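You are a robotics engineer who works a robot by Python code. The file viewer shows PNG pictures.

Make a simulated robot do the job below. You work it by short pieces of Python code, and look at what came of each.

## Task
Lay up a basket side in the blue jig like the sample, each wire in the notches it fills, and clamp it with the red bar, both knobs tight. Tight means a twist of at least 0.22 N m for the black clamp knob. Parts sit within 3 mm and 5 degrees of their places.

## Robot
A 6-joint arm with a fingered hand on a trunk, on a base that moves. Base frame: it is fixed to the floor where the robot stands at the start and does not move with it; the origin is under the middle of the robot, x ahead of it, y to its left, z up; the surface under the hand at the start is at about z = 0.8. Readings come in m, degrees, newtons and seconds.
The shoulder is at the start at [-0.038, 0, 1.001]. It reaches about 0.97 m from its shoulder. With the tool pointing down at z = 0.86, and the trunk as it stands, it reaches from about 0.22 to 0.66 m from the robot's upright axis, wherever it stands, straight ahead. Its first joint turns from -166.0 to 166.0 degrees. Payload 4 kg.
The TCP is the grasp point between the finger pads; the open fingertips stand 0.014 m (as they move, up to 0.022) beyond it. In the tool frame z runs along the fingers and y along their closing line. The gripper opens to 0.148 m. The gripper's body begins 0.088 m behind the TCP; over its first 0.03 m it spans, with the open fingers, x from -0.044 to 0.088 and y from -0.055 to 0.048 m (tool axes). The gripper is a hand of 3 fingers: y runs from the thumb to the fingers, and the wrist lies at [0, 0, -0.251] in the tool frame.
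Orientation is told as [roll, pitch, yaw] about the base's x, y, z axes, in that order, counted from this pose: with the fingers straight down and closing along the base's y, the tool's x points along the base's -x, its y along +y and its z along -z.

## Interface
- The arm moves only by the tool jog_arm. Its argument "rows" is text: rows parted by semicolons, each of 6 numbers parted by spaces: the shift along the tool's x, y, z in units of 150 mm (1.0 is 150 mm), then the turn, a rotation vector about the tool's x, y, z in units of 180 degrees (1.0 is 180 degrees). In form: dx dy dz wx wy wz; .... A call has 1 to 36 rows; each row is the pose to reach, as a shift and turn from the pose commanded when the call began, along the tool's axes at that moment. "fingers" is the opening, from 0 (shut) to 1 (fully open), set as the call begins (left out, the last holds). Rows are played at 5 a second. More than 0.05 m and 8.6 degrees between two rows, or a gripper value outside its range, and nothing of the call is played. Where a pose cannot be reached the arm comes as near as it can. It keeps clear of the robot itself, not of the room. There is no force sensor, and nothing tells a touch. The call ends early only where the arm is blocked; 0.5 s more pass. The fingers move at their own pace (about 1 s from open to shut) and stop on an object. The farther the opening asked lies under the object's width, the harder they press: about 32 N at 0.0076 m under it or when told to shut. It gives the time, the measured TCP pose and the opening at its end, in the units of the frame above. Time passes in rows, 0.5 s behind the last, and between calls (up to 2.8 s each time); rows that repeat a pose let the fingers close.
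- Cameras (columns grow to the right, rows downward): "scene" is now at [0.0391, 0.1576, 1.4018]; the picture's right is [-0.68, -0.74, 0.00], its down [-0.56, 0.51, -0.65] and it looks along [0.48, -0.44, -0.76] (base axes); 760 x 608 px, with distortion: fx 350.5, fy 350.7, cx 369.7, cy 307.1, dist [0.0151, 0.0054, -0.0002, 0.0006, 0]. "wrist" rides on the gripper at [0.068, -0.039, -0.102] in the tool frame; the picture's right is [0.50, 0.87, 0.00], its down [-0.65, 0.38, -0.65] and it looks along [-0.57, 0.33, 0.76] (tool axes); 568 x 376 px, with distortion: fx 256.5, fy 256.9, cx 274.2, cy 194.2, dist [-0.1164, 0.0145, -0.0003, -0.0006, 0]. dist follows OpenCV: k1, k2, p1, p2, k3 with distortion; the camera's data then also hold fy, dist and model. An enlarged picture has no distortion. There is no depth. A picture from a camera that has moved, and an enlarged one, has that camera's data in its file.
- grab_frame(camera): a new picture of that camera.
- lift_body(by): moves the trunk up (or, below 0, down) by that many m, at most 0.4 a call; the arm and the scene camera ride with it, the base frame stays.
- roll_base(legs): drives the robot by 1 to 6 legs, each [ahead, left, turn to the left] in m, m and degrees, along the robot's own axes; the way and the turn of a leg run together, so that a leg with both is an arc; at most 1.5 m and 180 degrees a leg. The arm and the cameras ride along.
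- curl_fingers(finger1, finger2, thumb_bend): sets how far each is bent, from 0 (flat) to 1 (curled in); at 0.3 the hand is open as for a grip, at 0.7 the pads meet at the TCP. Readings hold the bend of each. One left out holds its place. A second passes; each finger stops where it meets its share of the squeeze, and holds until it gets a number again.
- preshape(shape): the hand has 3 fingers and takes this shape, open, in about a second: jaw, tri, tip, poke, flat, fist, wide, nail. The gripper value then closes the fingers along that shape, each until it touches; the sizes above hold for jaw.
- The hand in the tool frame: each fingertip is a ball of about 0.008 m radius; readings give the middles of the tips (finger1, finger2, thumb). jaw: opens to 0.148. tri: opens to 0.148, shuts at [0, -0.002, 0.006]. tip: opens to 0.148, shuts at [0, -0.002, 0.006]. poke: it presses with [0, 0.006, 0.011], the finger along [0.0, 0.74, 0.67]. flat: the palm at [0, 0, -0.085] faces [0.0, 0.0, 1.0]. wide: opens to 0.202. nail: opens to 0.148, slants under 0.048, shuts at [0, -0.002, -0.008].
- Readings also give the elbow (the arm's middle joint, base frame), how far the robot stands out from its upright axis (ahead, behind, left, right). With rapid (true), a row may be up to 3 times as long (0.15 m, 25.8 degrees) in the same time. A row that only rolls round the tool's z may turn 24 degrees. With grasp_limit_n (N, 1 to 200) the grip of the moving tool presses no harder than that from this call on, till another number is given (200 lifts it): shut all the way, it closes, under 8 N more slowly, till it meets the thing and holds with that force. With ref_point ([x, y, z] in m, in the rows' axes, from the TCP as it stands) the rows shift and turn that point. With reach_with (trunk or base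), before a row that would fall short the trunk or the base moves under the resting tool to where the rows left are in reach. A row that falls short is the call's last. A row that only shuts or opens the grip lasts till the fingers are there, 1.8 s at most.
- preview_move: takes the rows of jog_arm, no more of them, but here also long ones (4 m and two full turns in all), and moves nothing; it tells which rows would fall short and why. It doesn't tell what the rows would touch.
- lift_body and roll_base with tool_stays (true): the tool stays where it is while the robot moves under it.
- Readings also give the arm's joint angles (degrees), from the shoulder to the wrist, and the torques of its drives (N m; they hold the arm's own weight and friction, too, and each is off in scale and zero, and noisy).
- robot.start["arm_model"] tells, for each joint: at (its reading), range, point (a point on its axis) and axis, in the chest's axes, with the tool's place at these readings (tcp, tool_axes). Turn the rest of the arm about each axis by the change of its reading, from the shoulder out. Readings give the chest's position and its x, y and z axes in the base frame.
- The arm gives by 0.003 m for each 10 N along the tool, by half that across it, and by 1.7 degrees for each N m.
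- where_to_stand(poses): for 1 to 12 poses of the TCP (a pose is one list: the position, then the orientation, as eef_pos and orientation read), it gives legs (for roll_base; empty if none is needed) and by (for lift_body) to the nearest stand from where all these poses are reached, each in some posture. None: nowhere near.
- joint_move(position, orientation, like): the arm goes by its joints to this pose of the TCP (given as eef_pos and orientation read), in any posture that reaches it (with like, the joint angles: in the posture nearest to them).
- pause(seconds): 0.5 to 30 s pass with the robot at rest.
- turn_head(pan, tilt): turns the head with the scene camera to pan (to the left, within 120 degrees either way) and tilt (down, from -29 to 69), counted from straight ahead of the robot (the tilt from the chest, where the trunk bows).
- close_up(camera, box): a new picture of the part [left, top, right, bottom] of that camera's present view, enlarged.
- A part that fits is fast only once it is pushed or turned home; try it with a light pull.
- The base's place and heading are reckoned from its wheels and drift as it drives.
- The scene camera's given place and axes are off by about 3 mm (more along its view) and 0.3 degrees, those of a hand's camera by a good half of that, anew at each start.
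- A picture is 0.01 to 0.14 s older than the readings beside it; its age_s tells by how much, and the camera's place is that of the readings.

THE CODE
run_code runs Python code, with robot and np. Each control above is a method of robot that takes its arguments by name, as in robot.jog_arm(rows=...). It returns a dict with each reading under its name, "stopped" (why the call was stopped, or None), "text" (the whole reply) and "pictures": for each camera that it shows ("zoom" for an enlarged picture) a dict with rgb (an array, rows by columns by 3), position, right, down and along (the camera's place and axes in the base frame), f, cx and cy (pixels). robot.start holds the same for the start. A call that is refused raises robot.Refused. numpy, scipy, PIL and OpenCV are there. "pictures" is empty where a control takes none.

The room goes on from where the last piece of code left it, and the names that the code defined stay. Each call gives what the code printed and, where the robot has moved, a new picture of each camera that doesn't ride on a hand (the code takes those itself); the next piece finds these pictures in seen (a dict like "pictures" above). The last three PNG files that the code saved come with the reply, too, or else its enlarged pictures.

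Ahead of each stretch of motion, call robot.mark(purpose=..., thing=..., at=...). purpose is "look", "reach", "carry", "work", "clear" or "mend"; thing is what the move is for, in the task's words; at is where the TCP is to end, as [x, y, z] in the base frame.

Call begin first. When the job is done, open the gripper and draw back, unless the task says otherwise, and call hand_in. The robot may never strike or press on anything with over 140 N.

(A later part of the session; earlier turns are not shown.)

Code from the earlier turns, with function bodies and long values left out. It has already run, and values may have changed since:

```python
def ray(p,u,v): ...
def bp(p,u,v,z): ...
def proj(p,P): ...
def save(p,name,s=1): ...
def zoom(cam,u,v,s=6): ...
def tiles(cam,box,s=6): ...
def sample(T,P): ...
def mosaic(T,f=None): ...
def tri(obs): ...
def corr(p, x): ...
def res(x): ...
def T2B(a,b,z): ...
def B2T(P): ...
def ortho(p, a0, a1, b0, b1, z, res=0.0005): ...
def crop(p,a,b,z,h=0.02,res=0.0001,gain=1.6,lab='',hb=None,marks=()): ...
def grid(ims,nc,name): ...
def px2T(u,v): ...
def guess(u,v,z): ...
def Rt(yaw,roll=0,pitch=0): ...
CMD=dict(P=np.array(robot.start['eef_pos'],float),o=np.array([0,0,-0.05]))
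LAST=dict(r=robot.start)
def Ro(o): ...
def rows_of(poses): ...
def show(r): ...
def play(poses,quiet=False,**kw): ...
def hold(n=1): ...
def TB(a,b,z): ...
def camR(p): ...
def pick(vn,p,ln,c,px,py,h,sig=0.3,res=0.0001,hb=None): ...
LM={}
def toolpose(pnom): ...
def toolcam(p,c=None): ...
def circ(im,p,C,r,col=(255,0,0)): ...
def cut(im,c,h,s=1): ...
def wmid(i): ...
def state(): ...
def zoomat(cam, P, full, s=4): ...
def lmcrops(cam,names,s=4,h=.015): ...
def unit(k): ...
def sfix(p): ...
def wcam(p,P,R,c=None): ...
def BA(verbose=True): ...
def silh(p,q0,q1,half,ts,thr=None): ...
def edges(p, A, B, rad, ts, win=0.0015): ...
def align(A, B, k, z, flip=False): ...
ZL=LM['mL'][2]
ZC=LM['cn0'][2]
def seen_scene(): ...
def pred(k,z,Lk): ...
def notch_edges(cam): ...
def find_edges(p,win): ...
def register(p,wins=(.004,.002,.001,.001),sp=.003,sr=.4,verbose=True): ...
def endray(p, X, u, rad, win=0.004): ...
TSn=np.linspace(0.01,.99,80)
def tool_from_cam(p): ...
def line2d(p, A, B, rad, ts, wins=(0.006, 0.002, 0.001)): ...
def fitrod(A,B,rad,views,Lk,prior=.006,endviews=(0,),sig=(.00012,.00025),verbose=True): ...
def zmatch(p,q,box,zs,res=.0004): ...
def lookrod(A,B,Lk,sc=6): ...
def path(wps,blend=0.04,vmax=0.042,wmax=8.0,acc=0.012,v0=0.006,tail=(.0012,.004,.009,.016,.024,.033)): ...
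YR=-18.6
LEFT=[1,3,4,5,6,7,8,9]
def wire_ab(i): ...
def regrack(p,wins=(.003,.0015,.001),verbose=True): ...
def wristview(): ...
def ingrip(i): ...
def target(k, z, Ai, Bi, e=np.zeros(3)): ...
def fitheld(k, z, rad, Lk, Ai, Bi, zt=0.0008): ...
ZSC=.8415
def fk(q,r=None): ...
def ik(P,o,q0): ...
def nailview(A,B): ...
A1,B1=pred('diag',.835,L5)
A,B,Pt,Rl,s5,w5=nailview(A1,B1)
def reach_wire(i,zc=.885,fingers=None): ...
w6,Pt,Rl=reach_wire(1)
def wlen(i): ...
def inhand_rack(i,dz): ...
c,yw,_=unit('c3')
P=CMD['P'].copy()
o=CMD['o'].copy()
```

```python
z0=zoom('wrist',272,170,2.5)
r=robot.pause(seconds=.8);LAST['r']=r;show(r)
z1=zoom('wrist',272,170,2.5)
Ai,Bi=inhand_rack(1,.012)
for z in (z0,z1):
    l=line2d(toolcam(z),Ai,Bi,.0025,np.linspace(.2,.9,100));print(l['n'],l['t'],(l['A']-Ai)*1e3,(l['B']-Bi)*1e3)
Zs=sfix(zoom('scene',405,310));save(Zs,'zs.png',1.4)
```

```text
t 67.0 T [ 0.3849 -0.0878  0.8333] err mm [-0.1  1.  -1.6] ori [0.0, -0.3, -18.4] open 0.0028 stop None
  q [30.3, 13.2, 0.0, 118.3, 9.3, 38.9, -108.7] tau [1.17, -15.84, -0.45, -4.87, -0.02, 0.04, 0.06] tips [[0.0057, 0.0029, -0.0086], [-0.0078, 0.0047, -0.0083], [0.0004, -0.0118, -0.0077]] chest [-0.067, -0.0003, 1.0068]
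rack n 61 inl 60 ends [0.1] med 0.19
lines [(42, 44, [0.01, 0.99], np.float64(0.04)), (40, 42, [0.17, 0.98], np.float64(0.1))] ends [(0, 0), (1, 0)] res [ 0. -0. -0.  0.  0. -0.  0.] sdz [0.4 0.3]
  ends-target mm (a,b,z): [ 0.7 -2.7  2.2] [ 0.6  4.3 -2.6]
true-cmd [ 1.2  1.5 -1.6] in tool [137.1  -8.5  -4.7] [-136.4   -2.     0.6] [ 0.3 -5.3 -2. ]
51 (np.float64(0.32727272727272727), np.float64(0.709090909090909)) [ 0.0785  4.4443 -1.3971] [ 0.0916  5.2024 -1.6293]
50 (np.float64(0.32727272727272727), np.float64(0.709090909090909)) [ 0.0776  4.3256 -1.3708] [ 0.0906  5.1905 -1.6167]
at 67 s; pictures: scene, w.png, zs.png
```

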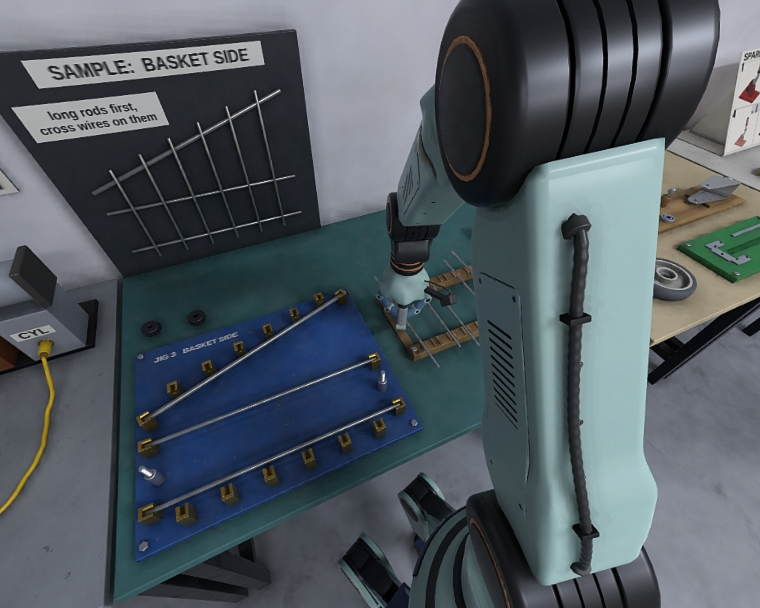

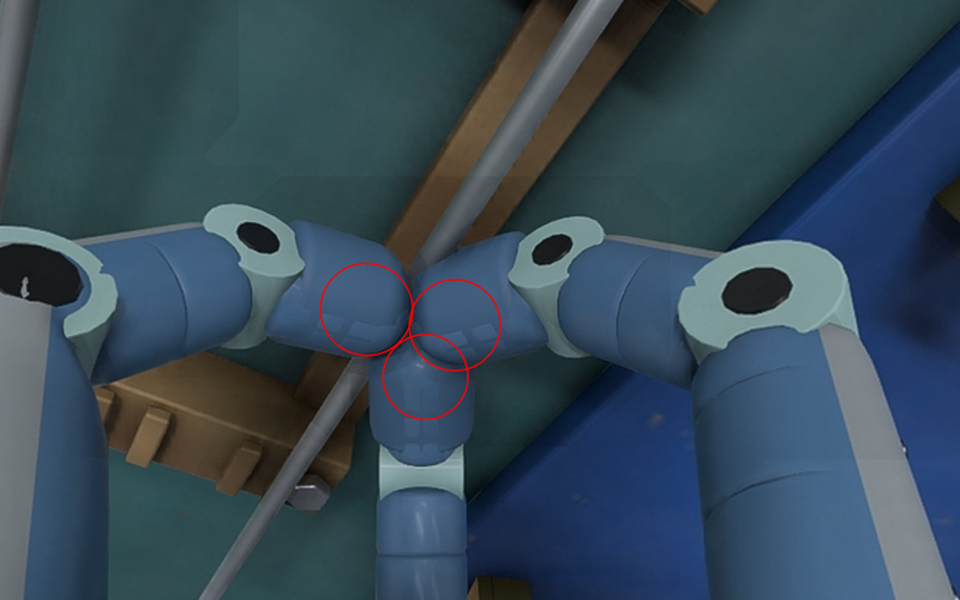

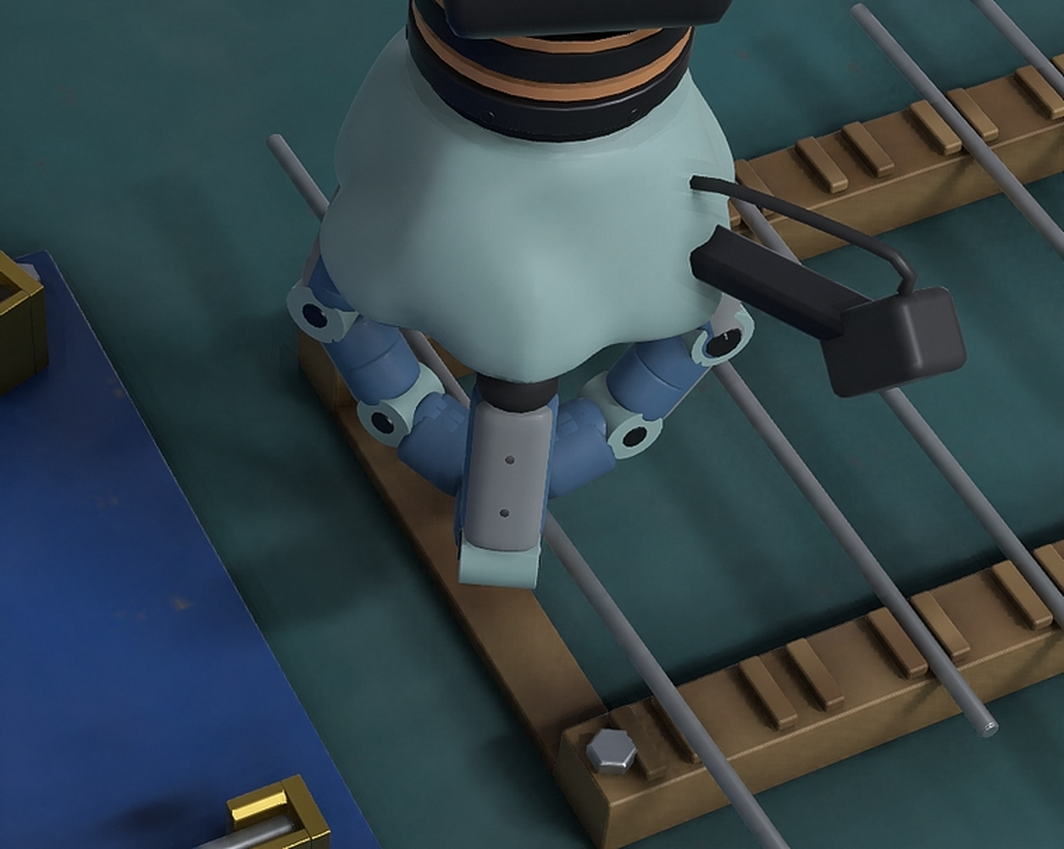

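```python
def hover(k,Ai,Bi,Lk,zc=.90,dz=.008):
    H,o=target(k,ZC+dz,Ai,Bi,TB(.0005,.0008,-.0008));P=CMD['P'].copy()
    pp=path([(np.r_[P[:2],zc],CMD['o']),(np.r_[H[:2],zc],o),(H,o)],blend=.04,v0=.006,acc=.009,vmax=.036)
    r=play(pp);return meas(k,ZC+dz,Ai,Bi,Lk)
def meas(k,z,Ai,Bi,Lk,name='c1.png',zcrop=None):
    A1,B1=pred(k,z,Lk);s,w=lookrod(A1,B1,Lk);Pt,Rl=tool_from_cam(w)
    A,B=fitrod(Pt+Rl@Ai,Pt+Rl@Bi,.0025,[(s,TSn),(w,TSn)],Lk,prior=.003,endviews=(0,1))
    print('true-cmd',np.round(B2T(Pt-CMD['P'])*1e3,1),'in tool',np.round(Rl.T@(A-Pt)*1e3,1),np.round(Rl.T@(B-Pt)*1e3,1),'\n  vs slot (a,b,z) mm',np.round(B2T(A-A1)*1e3,1),np.round(B2T(B-B1)*1e3,1))
    ims=[]
    for p,X,Xm in ((s,A1,A),(s,B1,B),(w,B1,B)):
        q=B2T(X);zz=zcrop or Xm[2];ims.append(crop(p,q[0],q[1],zz,h=.02,marks=[] if zcrop else [B2T(Xm)[:2]]))
    grid(ims,3,name)
    return A,B,Rl.T@(A-Pt),Rl.T@(B-Pt),s,w
A,B,Ai,Bi,s5,w5=hover('c3',Ai,Bi,wlen(1));save(w5,'w.png',.7)
```

```text
t 71.1 T [0.3277 0.1781 0.8516] err mm [ 0.4  1.4 -1.8] ori [0.0, -1.0, -19.9] open 0.0028 stop None
  q [-10.1, 7.4, 0.0, 121.6, -3.8, 39.0, -57.2] tau [-0.37, -14.84, -0.41, -5.37, -0.01, 0.11, 0.0] tips [[0.0057, 0.0029, -0.0086], [-0.0078, 0.0047, -0.0083], [0.0004, -0.0118, -0.0077]] chest [-0.0671, -0.0003, 1.0068]
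reg n 64 inl 63 notches 6 d mm [ 0.95  1.88 -1.68] deg [ 0.1  -0.04  0.12] med 0.28
lines [(59, 59, [0.03, 0.9], np.float64(0.11)), (86, 93, [0.17, 0.89], np.float64(0.13))] ends [(0, 0), (1, 1)] res [ 0.1  0.1 -0.1 -0.2 -0.1  0.1 -0.1] sdz [1.  0.4]
  ends-target mm (a,b,z): [ 0.3 -0.7  2. ] [ 0.2  0.5 -1.3]
true-cmd [ 0.7  2.2 -2.2] in tool [136.8  -9.2  -6.7] [-136.6   -1.5    1.9] 
  vs slot (a,b,z) mm [0.5 1.  0.9] [ 0.4  1.7 -3. ]
at 71 s; pictures: scene, c1.png, w.png
```

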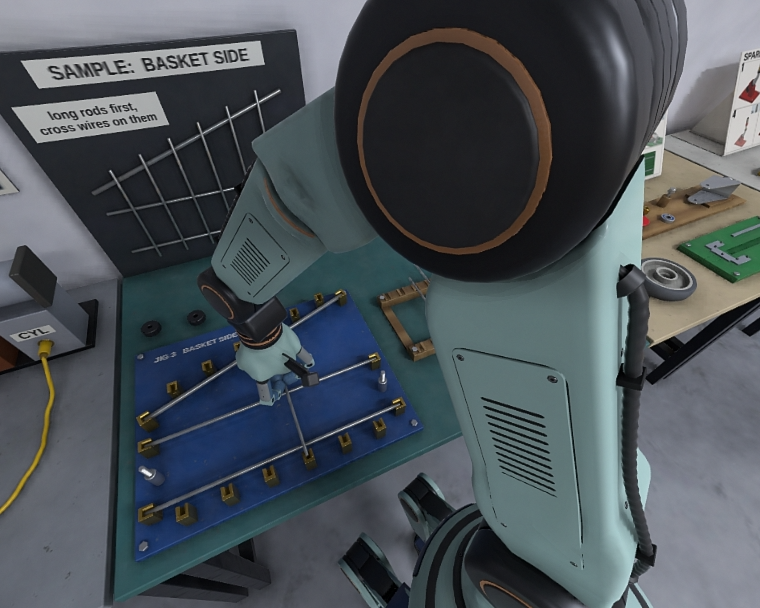

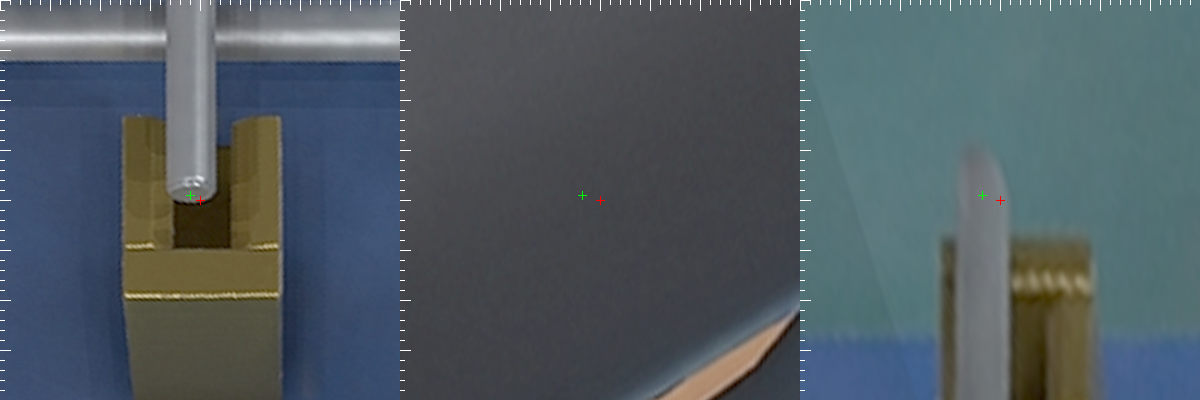

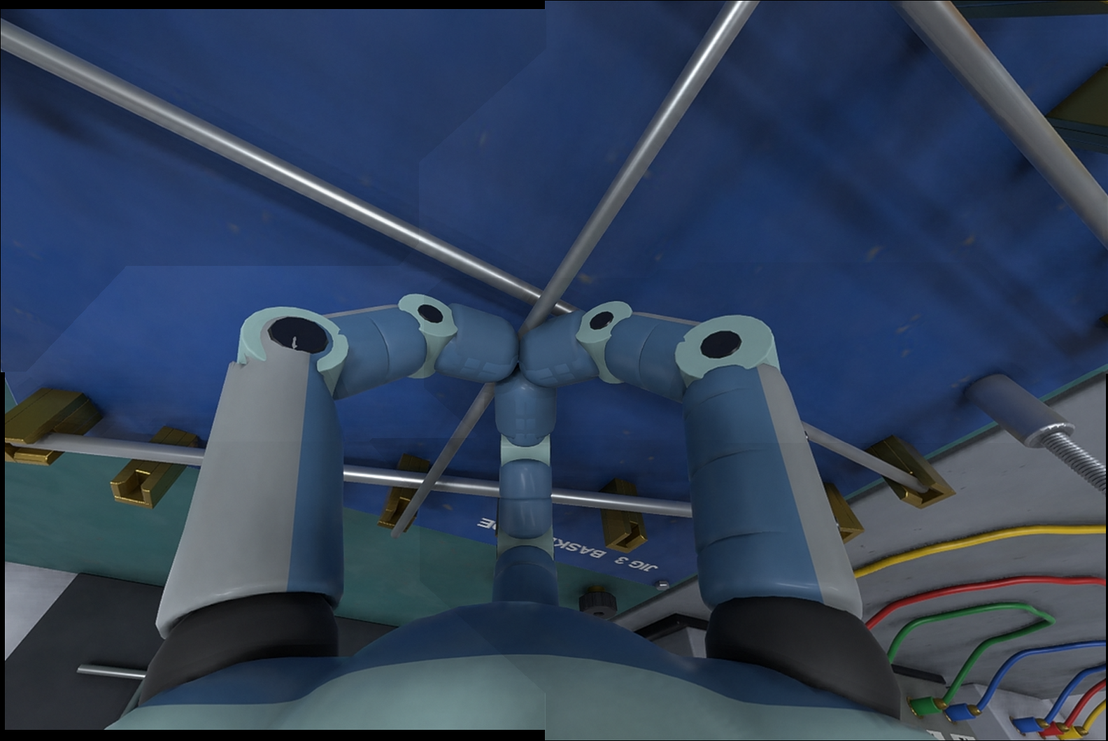

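```python
def seat(k,A,B,Ai,Bi,Lk,dz=.0006):
    P1,o1=align(A,B,k,ZC+.004);P2,o2=align(A,B,k,ZSC+dz)
    r=play(path([(P1,o1),(P2,o2)],blend=.002,vmax=.005,wmax=.6,v0=.003,acc=.002,tail=(.0012,.003)))
    return meas(k,ZSC,Ai,Bi,Lk,zcrop=ZC)
A,B,Ai,Bi,s5,w5=seat('c3',A,B,Ai,Bi,wlen(1))
```

```text
t 72.3 T [0.3286 0.1749 0.8404] err mm [ 1.8 -0.5 -1.5] ori [0.2, -2.1, -19.9] open 0.0031 stop None
  q [-10.0, 8.0, 0.0, 123.1, -4.7, 36.0, -56.5] tau [0.37, -14.63, -0.36, -4.74, -0.07, -0.01, 0.0] tips [[0.0057, 0.0029, -0.0086], [-0.0078, 0.0047, -0.0083], [0.0004, -0.0118, -0.0077]] chest [-0.0669, -0.0003, 1.0068]
reg n 66 inl 65 notches 6 d mm [ 0.39  1.16 -0.35] deg [-0.14  0.07  0.04] med 0.41
lines [(53, 56, [0.05, 0.49], np.float64(0.11)), (84, 89, [0.17, 0.82], np.float64(0.13))] ends [(0, 0), (1, 1)] res [ 0.1 -0.1 -0.1  0.1 -0.1 -0.  -0. ] sdz [1.  0.3]
  ends-target mm (a,b,z): [1.3 0.  1.4] [ 1.3 -0.2 -0.4]
true-cmd [ 0.4  1.9 -0.5] in tool [135.4  -9.2  -8. ] [-137.9   -1.6    2.4] 
  vs slot (a,b,z) mm [ 1.  -0.6  3.1] [ 1.  -0.2  2.3]
at 72 s; pictures: scene, c1.png
```

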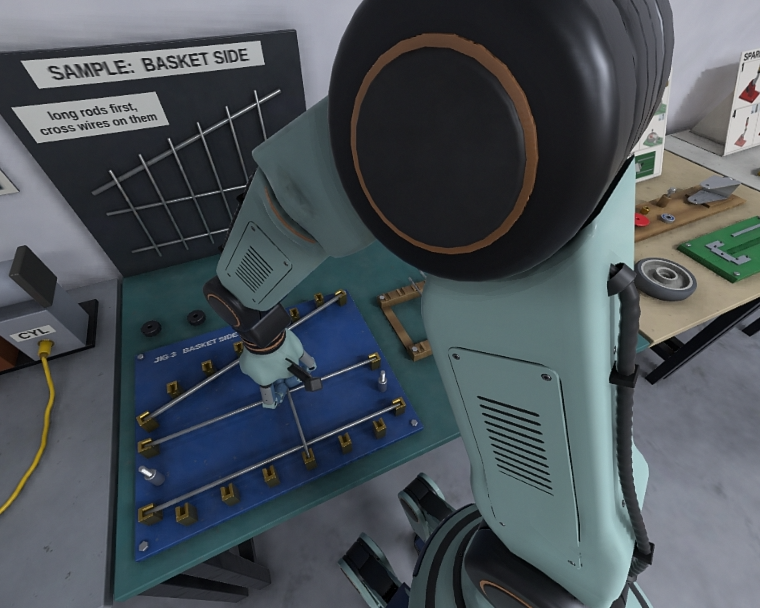

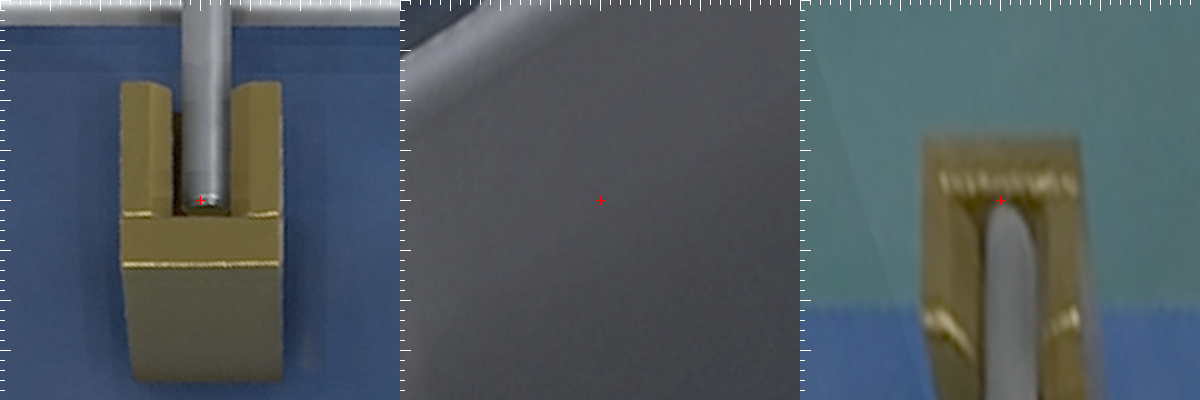

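```python
def release(dz=.0012):
    robot.mark(purpose='clear',thing='cross wire',at=list(CMD['P']-[0,0,dz]))
    P=CMD['P']-[0,0,dz]
    play([(P,CMD['o'])]*2,fingers=.026/.148)
release()
s_=sfix(zoom('scene',305,440));w_=register(wristview())
w6,Pt,Rl=reach_wire(4);save(w6,'w.png',.6)
```

```text
t 73.1 T [0.3258 0.1772 0.8397] err mm [-1.   1.9 -1. ] ori [0.2, -2.1, -19.9] open 0.0226 stop None
  q [-10.0, 8.2, 0.0, 123.2, -4.7, 35.8, -56.5] tau [-0.37, -14.99, -0.38, -4.89, 0.04, 0.16, -0.01] tips [[0.0168, 0.0105, -0.0079], [-0.0167, 0.0101, -0.0077], [-0.0002, -0.0209, -0.0081]] chest [-0.067, -0.0003, 1.0068]
reg n 62 inl 61 notches 6 d mm [ 0.7   1.14 -0.53] deg [-0.04  0.06  0.06] med 0.35
t 76.9 T [ 0.3834 -0.1949  0.8215] err mm [-1.5  2.1  0.6] ori [0.1, -0.1, -18.3] open 0.0254 stop None
  q [43.9, 19.6, 0.0, 112.6, 12.4, 40.2, -124.6] tau [2.11, -16.77, -0.65, -4.73, 0.08, -0.02, 0.03] tips [[0.018, 0.0096, -0.0078], [-0.0181, 0.01, -0.0078], [0.0007, -0.0224, -0.0091]] chest [-0.067, -0.0003, 1.0068]
rack n 129 inl 127 ends [ 0.1 -0.  -0.1] med 0.46
true-cmd mm [-0.5  1.8 -0.9] rot [ 0.04 -0.1   0.25] wire mid in tool mm [-0.7 -6.4 -3.6]
at 77 s; pictures: scene, w.png
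```

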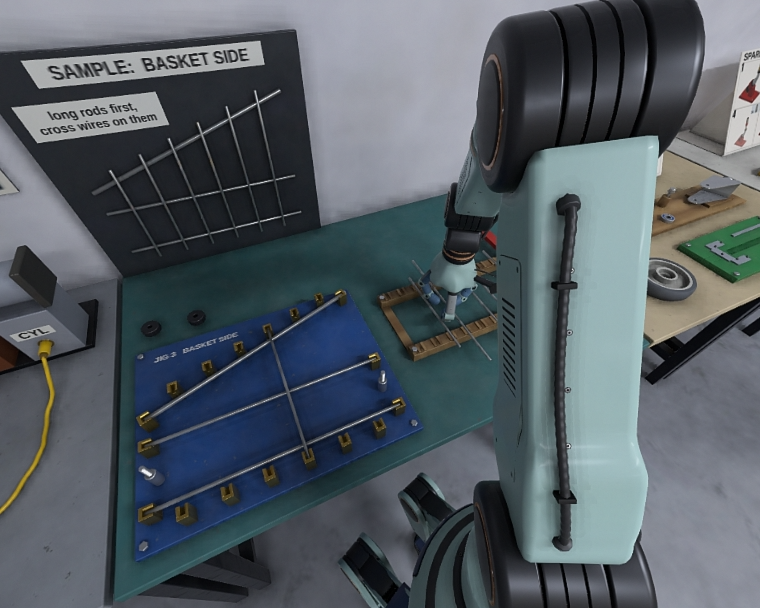

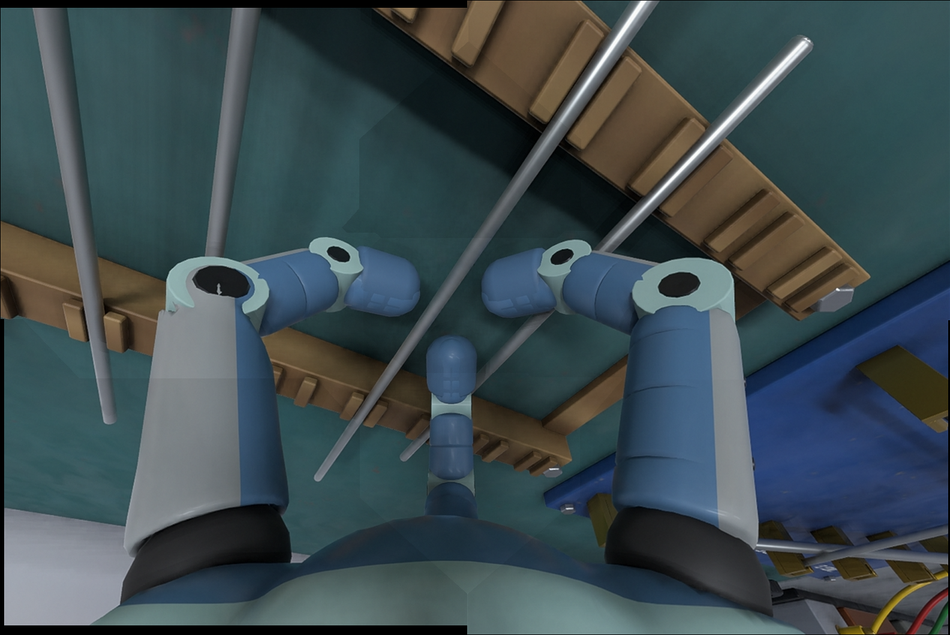

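```python
def grip(i,Pt,Rl):
    A0,B0=wire_ab(i);m=Rl.T@((A0+B0)/2-Pt)
    d=Rl@(m-np.array([0,-.0052,-.0035]));d=np.where(np.abs(d)<.0004,0,d)
    r=play([(CMD['P']+d,CMD['o'])]*2,fingers=0,grasp_limit_n=5)
    if r['opening']>.0075: r=play(hold(1))
    LEFT.remove(i);Lk=wlen(i)
    z=zoom('wrist',272,170,2.5);save(z,'zh.png',1.2)
    return np.array([Lk/2,-.0054,-.002]),np.array([-Lk/2,-.0054,-.002])
Ai,Bi=grip(4,Pt,Rl)
```

```text
t 77.8 T [ 0.3841 -0.1973  0.8203] err mm [-1.2  1.  -0.6] ori [0.1, -0.1, -18.3] open 0.0073 stop None
  q [44.1, 19.8, 0.0, 112.3, 12.4, 40.3, -124.8] tau [1.91, -17.34, -0.11, -4.98, -0.08, 0.17, 0.02] tips [[0.0112, 0.0058, -0.0083], [-0.0104, 0.005, -0.0068], [-0.0008, -0.0122, -0.0075]] chest [-0.067, -0.0003, 1.0068]
at 78 s; pictures: scene, zh.png
```

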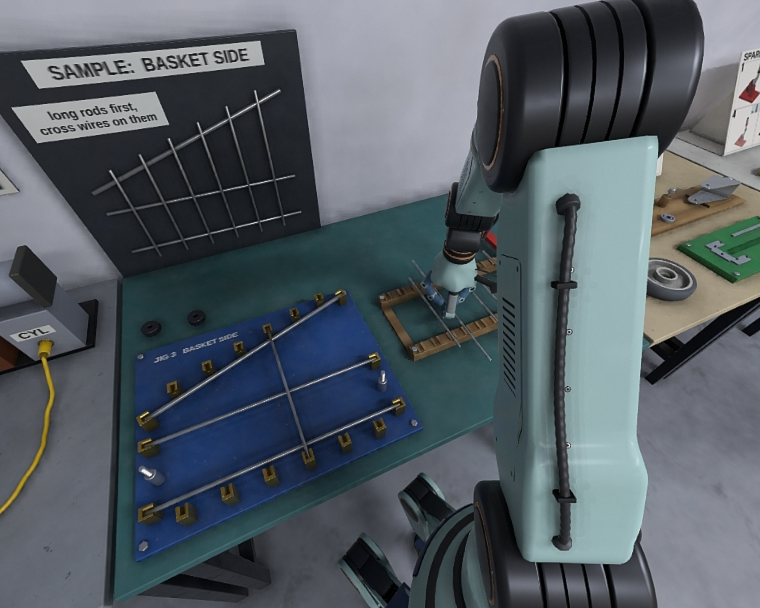

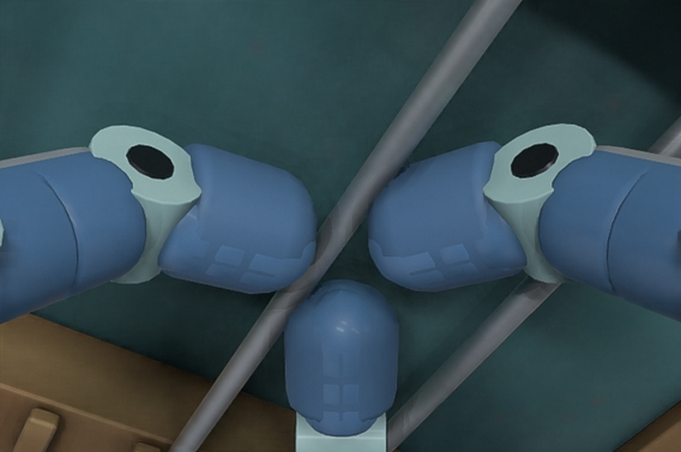

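```python
r=play(hold(2))
z=zoom('wrist',272,170,2.5);save(z,'zh.png',1.2)
```

```text
t 78.6 T [ 0.384  -0.1974  0.8208] err mm [-1.3  1.  -0.1] ori [0.1, -0.1, -18.3] open 0.0033 stop None
  q [44.1, 19.8, 0.0, 112.3, 12.4, 40.3, -124.8] tau [1.65, -17.1, -0.47, -5.26, -0.04, 0.22, 0.04] tips [[0.0061, 0.004, -0.0093], [-0.0061, 0.0033, -0.008], [-0.0007, -0.0119, -0.008]] chest [-0.0671, -0.0003, 1.0068]
at 79 s; pictures: scene, zh.png
```

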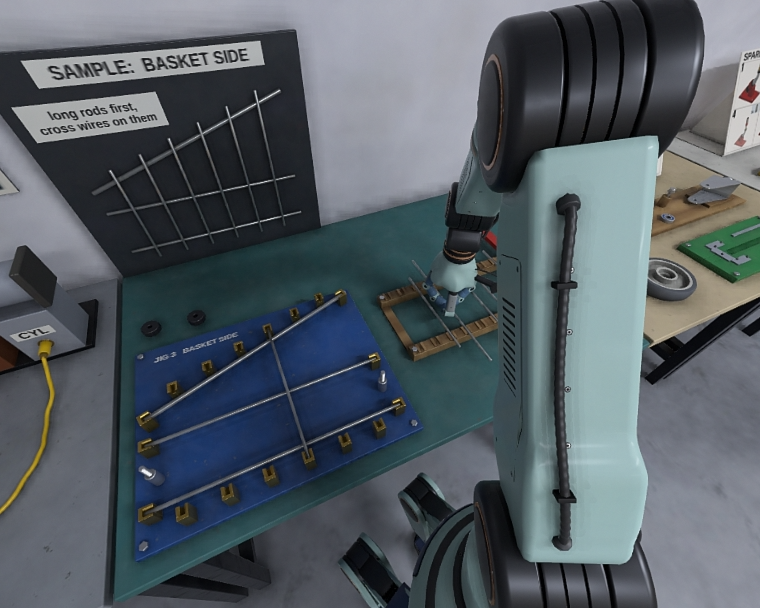

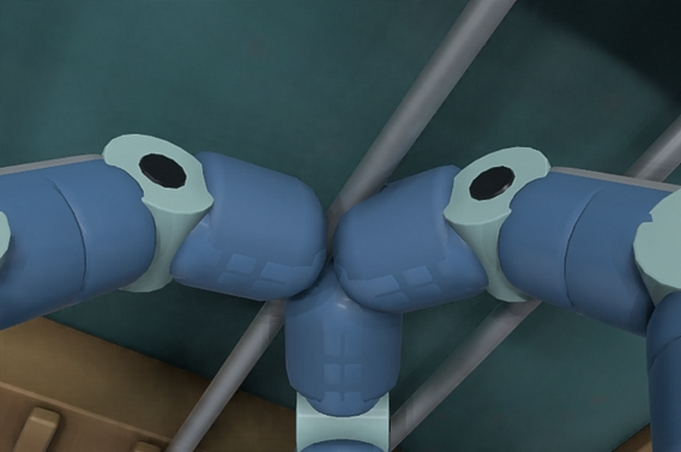

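```python
def hover(k,Ai,Bi,Lk,zc=.90,dz=.011):
    H,o=target(k,ZC+dz,Ai,Bi,TB(.0005,.0015,-.001));P=CMD['P'].copy()
    robot.mark(purpose='carry',thing='cross wire',at=list(H-[0,0,dz+.005]))
    pp=path([(np.r_[P[:2],zc],CMD['o']),(np.r_[H[:2],zc],o),(H,o)],blend=.04,v0=.004,acc=.007,vmax=.036)
    r=play(pp);return meas(k,ZC+dz,Ai,Bi,Lk)
A,B,Ai,Bi,s5,w5=hover('c5',Ai,Bi,wlen(4));save(w5,'w.png',.7)
```

```text
t 81.9 T [0.3463 0.0571 0.857 ] err mm [-0.4  1.3  0.3] ori [0.1, -0.1, -18.3] open 0.0027 stop None
  q [9.1, 4.7, 0.0, 124.8, 2.9, 39.3, -82.9] tau [0.62, -14.34, -0.21, -4.69, 0.06, 0.03, -0.02] tips [[0.006, 0.0035, -0.0083], [-0.0061, 0.0033, -0.008], [-0.0006, -0.0111, -0.0079]] chest [-0.0669, -0.0003, 1.0068]
reg n 72 inl 67 notches 8 d mm [0.5  0.34 1.99] deg [-0.04  0.1  -0.19] med 0.4
lines [(75, 78, [0.02, 0.99], np.float64(0.09)), (82, 87, [0.21, 0.98], np.float64(0.1))] ends [(0, 0)] res [ 0.1 -0.1 -0.4  0.3  0.  -0. ] sdz [0.7 0.5]
  ends-target mm (a,b,z): [0.1 2.4 5.2] [-0.1 -0.6 -4.2]
true-cmd [0.4 1.  1.7] in tool [156.8  -3.   -7.2] [-156.8   -6.     2.2] 
  vs slot (a,b,z) mm [-0.1  1.4  7.8] [-0.2 -0.5 -1.4]
at 82 s; pictures: scene, c1.png, w.png
```

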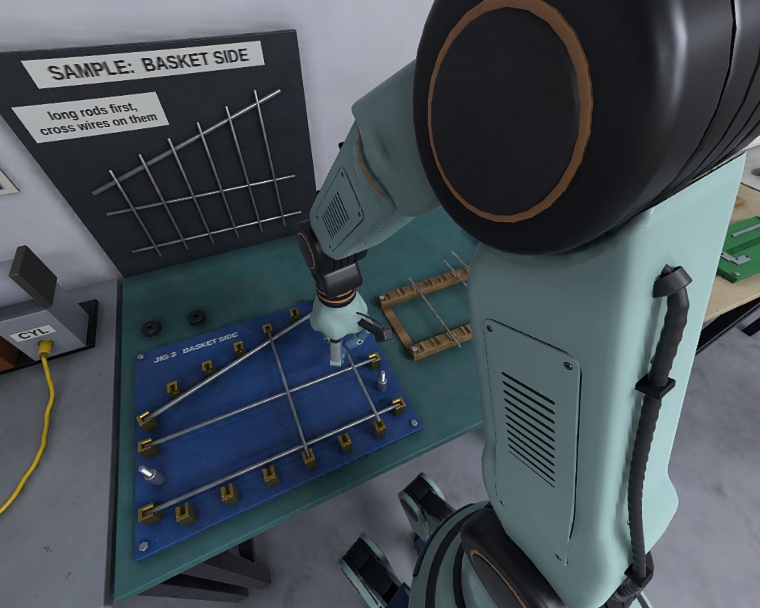

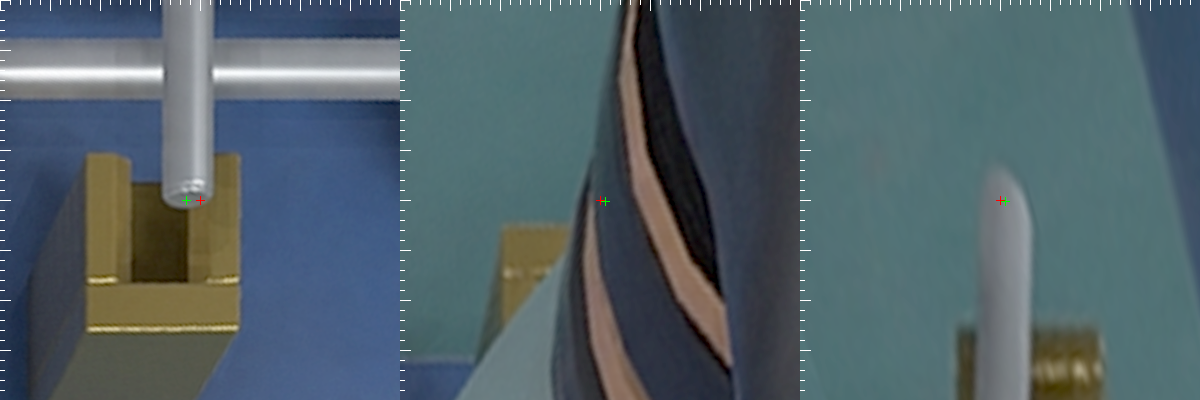

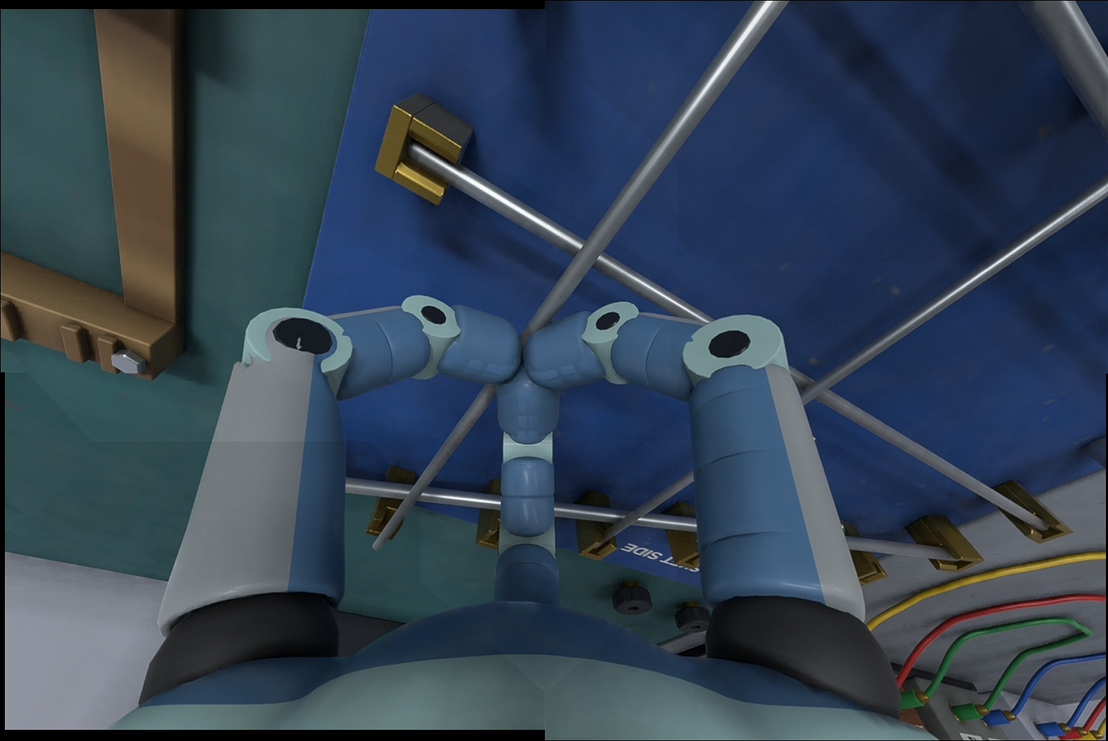

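```python
A,B,Ai,Bi,s5,w5=seat('c5',A,B,Ai,Bi,wlen(4),dz=.001)
```

```text
t 83.4 T [0.3463 0.0552 0.8392] err mm [-0.6 -0.2  0.9] ori [0.0, -1.6, -18.2] open 0.0033 stop None
  q [8.9, 6.2, 0.0, 126.7, 2.7, 34.5, -82.6] tau [0.24, -12.38, -0.41, -3.78, -0.15, 0.19, 0.06] tips [[0.006, 0.0043, -0.009], [-0.0061, 0.0033, -0.008], [-0.0002, -0.0113, -0.0085]] chest [-0.0673, -0.0002, 1.0069]
reg n 63 inl 58 notches 8 d mm [0.39 0.54 2.35] deg [ 0.39 -0.01  0.24] med 0.29
lines [(66, 73, [0.05, 0.97], np.float64(0.08)), (86, 89, [0.21, 0.87], np.float64(0.13))] ends [(0, 0)] res [-0.   0.   0.1 -0.1 -0.1 -0. ] sdz [0.7 0.6]
  ends-target mm (a,b,z): [ 1.5 -0.6 -0.7] [1.5 0.8 0.8]
true-cmd [-0.3  0.7  1.4] in tool [155.3  -3.6  -6.5] [-158.2   -5.2    1.4] 
  vs slot (a,b,z) mm [0.8 0.1 1.4] [ 0.8 -0.7  0.3]
at 83 s; pictures: scene, c1.png
```

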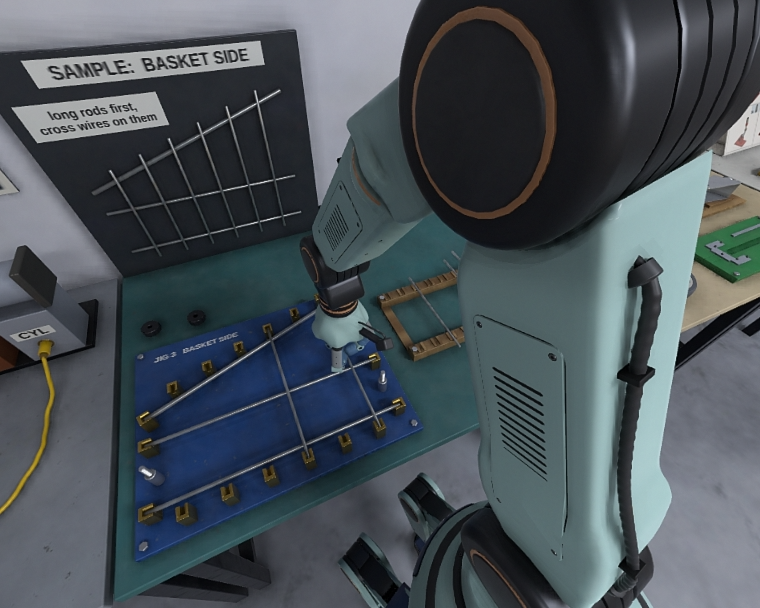

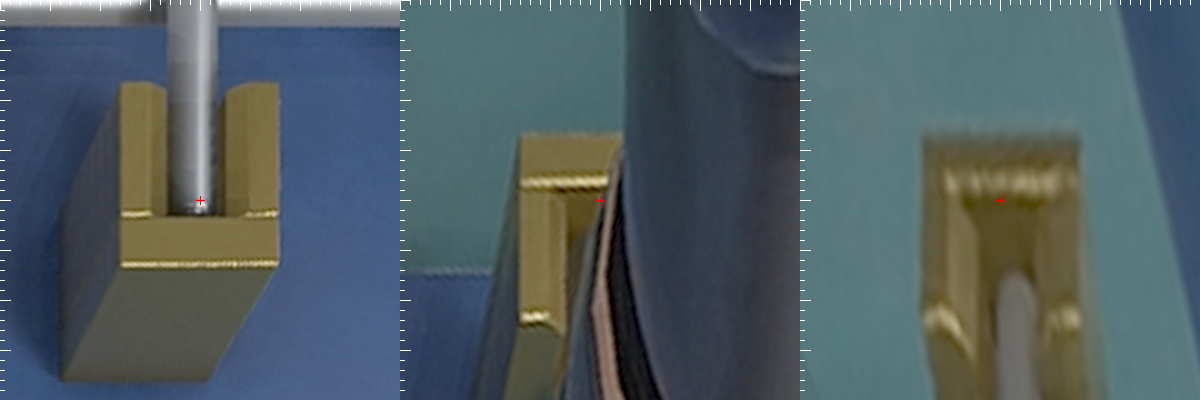

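```python
def release(dz=0):
    robot.mark(purpose='clear',thing='cross wire',at=list(CMD['P']-[0,0,dz]))
    play([(CMD['P']-[0,0,dz],CMD['o'])]*(2 if dz else 1),fingers=.026/.148)
def reach_wire(i,yaw=YR,roll=0,zc=.895,eb=.001):
    m=wmid(i);o=np.array([roll,0,yaw]);G=TB(*m)-Ro(o)@np.array([0,-.0052,-.0035])-TB(0,eb,-.0008)
    robot.mark(purpose='reach',thing='cross wire',at=list(G))
    P=CMD['P'].copy()
    pp=path([(np.r_[P[:2],zc],CMD['o']),(np.r_[G[:2],zc],o),(G,o)],blend=.045)
    r=play(pp);return ingrip(i)
def grip(i,Pt,Rl,adj=True):
    A0,B0=wire_ab(i);m=Rl.T@((A0+B0)/2-Pt)
    d=Rl@(m-np.array([0,-.0052,-.0035]))*adj
    if np.linalg.norm(d)<.0007: r=play(hold(1),fingers=0,grasp_limit_n=5)
    else: r=play([(CMD['P']+d,CMD['o'])]*6,fingers=0,grasp_limit_n=5)
    LEFT.remove(i);Lk=wlen(i)
    z=zoom('wrist',272,170,2.5);save(z,'zh.png',1.2)
    assert .002<r['opening']<.0045 and r['fingertips'][2][1]<-.0098,r['opening']
    return np.array([Lk/2,-.0052,-.0022-Lk*.013]),np.array([-Lk/2,-.0052,-.0022+Lk*.013])
release()
w6,Pt,Rl=reach_wire(7);save(w6,'w.png',.6)
```

```text
t 84.3 T [0.3453 0.0552 0.8377] err mm [-1.5 -0.2 -0.6] ori [0.0, -1.5, -18.4] open 0.0249 stop None
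  q [8.9, 6.3, 0.0, 126.8, 2.7, 34.3, -82.6] tau [0.26, -13.81, -0.19, -4.94, 0.0, 0.04, 0.04] tips [[0.0176, 0.0097, -0.008], [-0.018, 0.0112, -0.0075], [-0.0002, -0.0217, -0.0083]] chest [-0.067, -0.0003, 1.0068]
t 88.0 T [ 0.3862 -0.305   0.8193] err mm [ 1.4  0.6 -1.6] ori [0.0, 0.0, -18.6] open 0.0256 stop None
  q [55.1, 27.9, 0.0, 100.6, 13.1, 45.8, -135.4] tau [2.62, -19.66, -0.19, -5.3, 0.04, 0.0, 0.0] tips [[0.0176, 0.0097, -0.008], [-0.018, 0.0112, -0.0075], [-0.0002, -0.0217, -0.0083]] chest [-0.067, -0.0003, 1.0068]
rack n 126 inl 123 ends [ 0.2 -0.2  0.1] med 0.44
true-cmd mm [ 1.4 -0.1 -1.5] rot [ 0.07 -0.03  0.15] wire mid in tool mm [ 1.4 -4.1 -4.2]
at 88 s; pictures: scene, w.png
```

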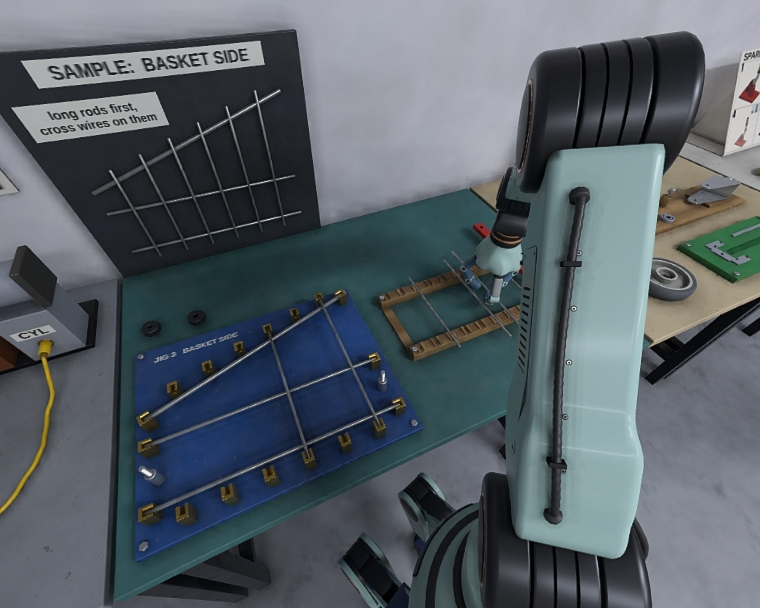

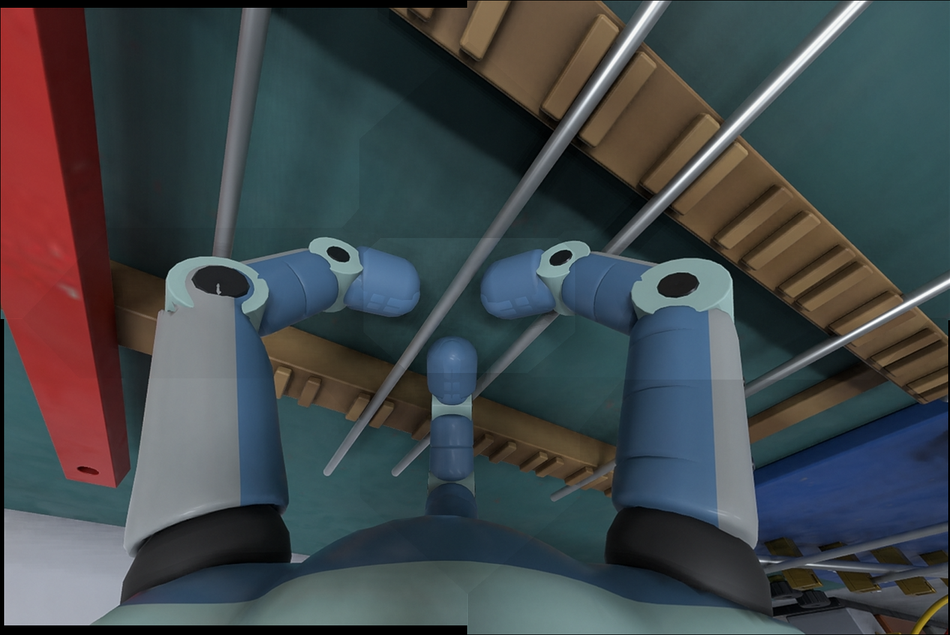

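```python
WBAR=w6
Ai,Bi=grip(7,Pt,Rl)
A,B,Ai,Bi,s5,w5=hover('c4',Ai,Bi,wlen(7));save(w5,'w.png',.6)
```

```text
t 89.5 T [ 0.385  -0.3042  0.8196] err mm [ 1.6  0.4 -2. ] ori [0.0, 0.0, -18.6] open 0.0052 stop None
  q [55.1, 27.5, 0.0, 101.1, 13.1, 45.7, -135.3] tau [2.79, -19.05, -0.44, -5.51, 0.04, 0.17, 0.05] tips [[0.0062, 0.003, -0.0078], [-0.0066, 0.0045, -0.0078], [0.0004, -0.0128, -0.009]] chest [-0.067, -0.0003, 1.0068]
Traceback (most recent call last):
  File "code68", line 3, in <module>
    Ai,Bi=grip(7,Pt,Rl)
          ~~~~^^^^^^^^^
  File "code67", line 18, in grip
    assert .002<r['opening']<.0045 and r['fingertips'][2][1]<-.0098,r['opening']
           ^^^^^^^^^^^^^^^^^^^^^^^^^^^^^^^^^^^^^^^^^^^^^^^^^^^^^^^^
AssertionError: 0.0052
at 90 s; pictures: scene, zh.png
```

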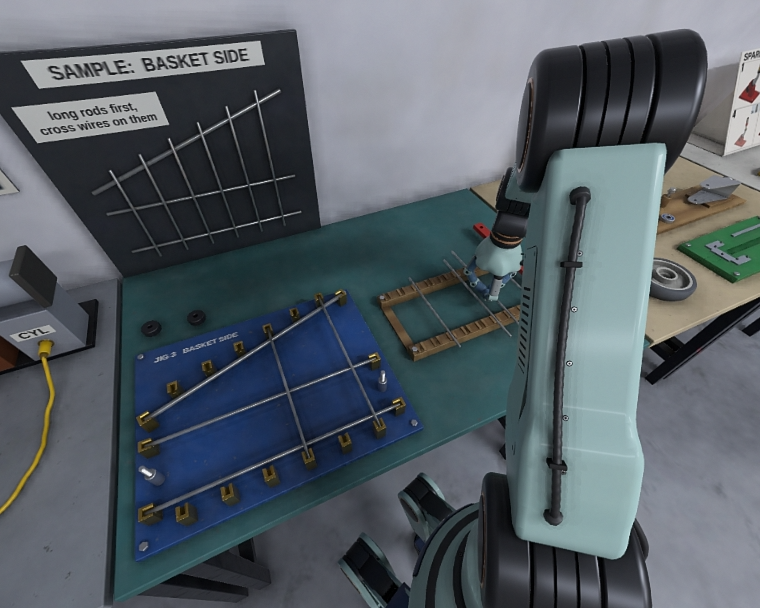

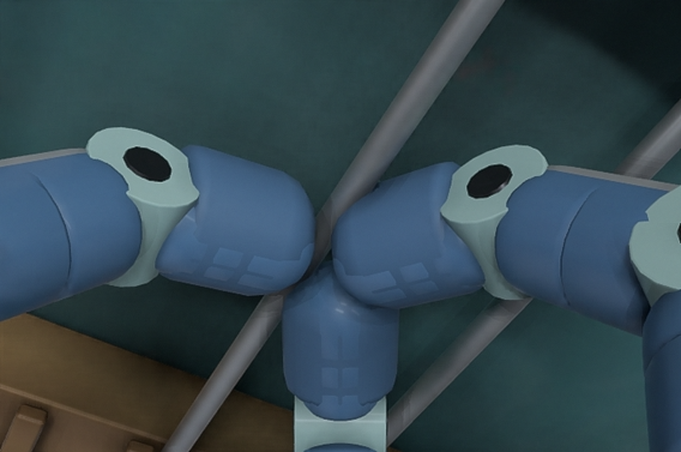

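```python
Lk=wlen(7);Ai,Bi=np.array([Lk/2,-.0055,-.0025-Lk*.01]),np.array([-Lk/2,-.0055,-.0025+Lk*.01])
A,B,Ai,Bi,s5,w5=hover('c4',Ai,Bi,Lk);save(w5,'w.png',.6)
```

```text
t 94.0 T [0.3379 0.116  0.857 ] err mm [ 1.1 -0.1  0.8] ori [0.1, -1.1, -18.5] open 0.004 stop None
  q [-0.7, 4.8, 0.0, 124.5, -0.4, 38.3, -70.5] tau [-0.03, -13.87, -0.28, -5.12, -0.05, 0.0, 0.05] tips [[0.0062, 0.003, -0.0078], [-0.0066, 0.0045, -0.0078], [-0.0004, -0.012, -0.0091]] chest [-0.067, -0.0003, 1.0068]
reg n 70 inl 70 notches 8 d mm [ 1.04 -0.7   0.41] deg [-0.21  0.21  0.12] med 0.4
lines [(70, 71, [0.01, 0.57], np.float64(0.13)), (79, 82, [0.2, 0.98], np.float64(0.12))] ends [(0, 0)] res [ 0.1 -0.3  0.1  0.2 -0.1 -0. ] sdz [0.8 0.8]
  ends-target mm (a,b,z): [ 1.4 -2.8  0.5] [ 1.2  4.5 -3.1]
true-cmd [1.  0.4 0.3] in tool [145.5  -8.3  -5.9] [-148.    -1.     3.6] 
  vs slot (a,b,z) mm [ 1.9 -4.   1.6] [ 1.8  3.5 -1.7]
at 94 s; pictures: scene, c1.png, w.png
```

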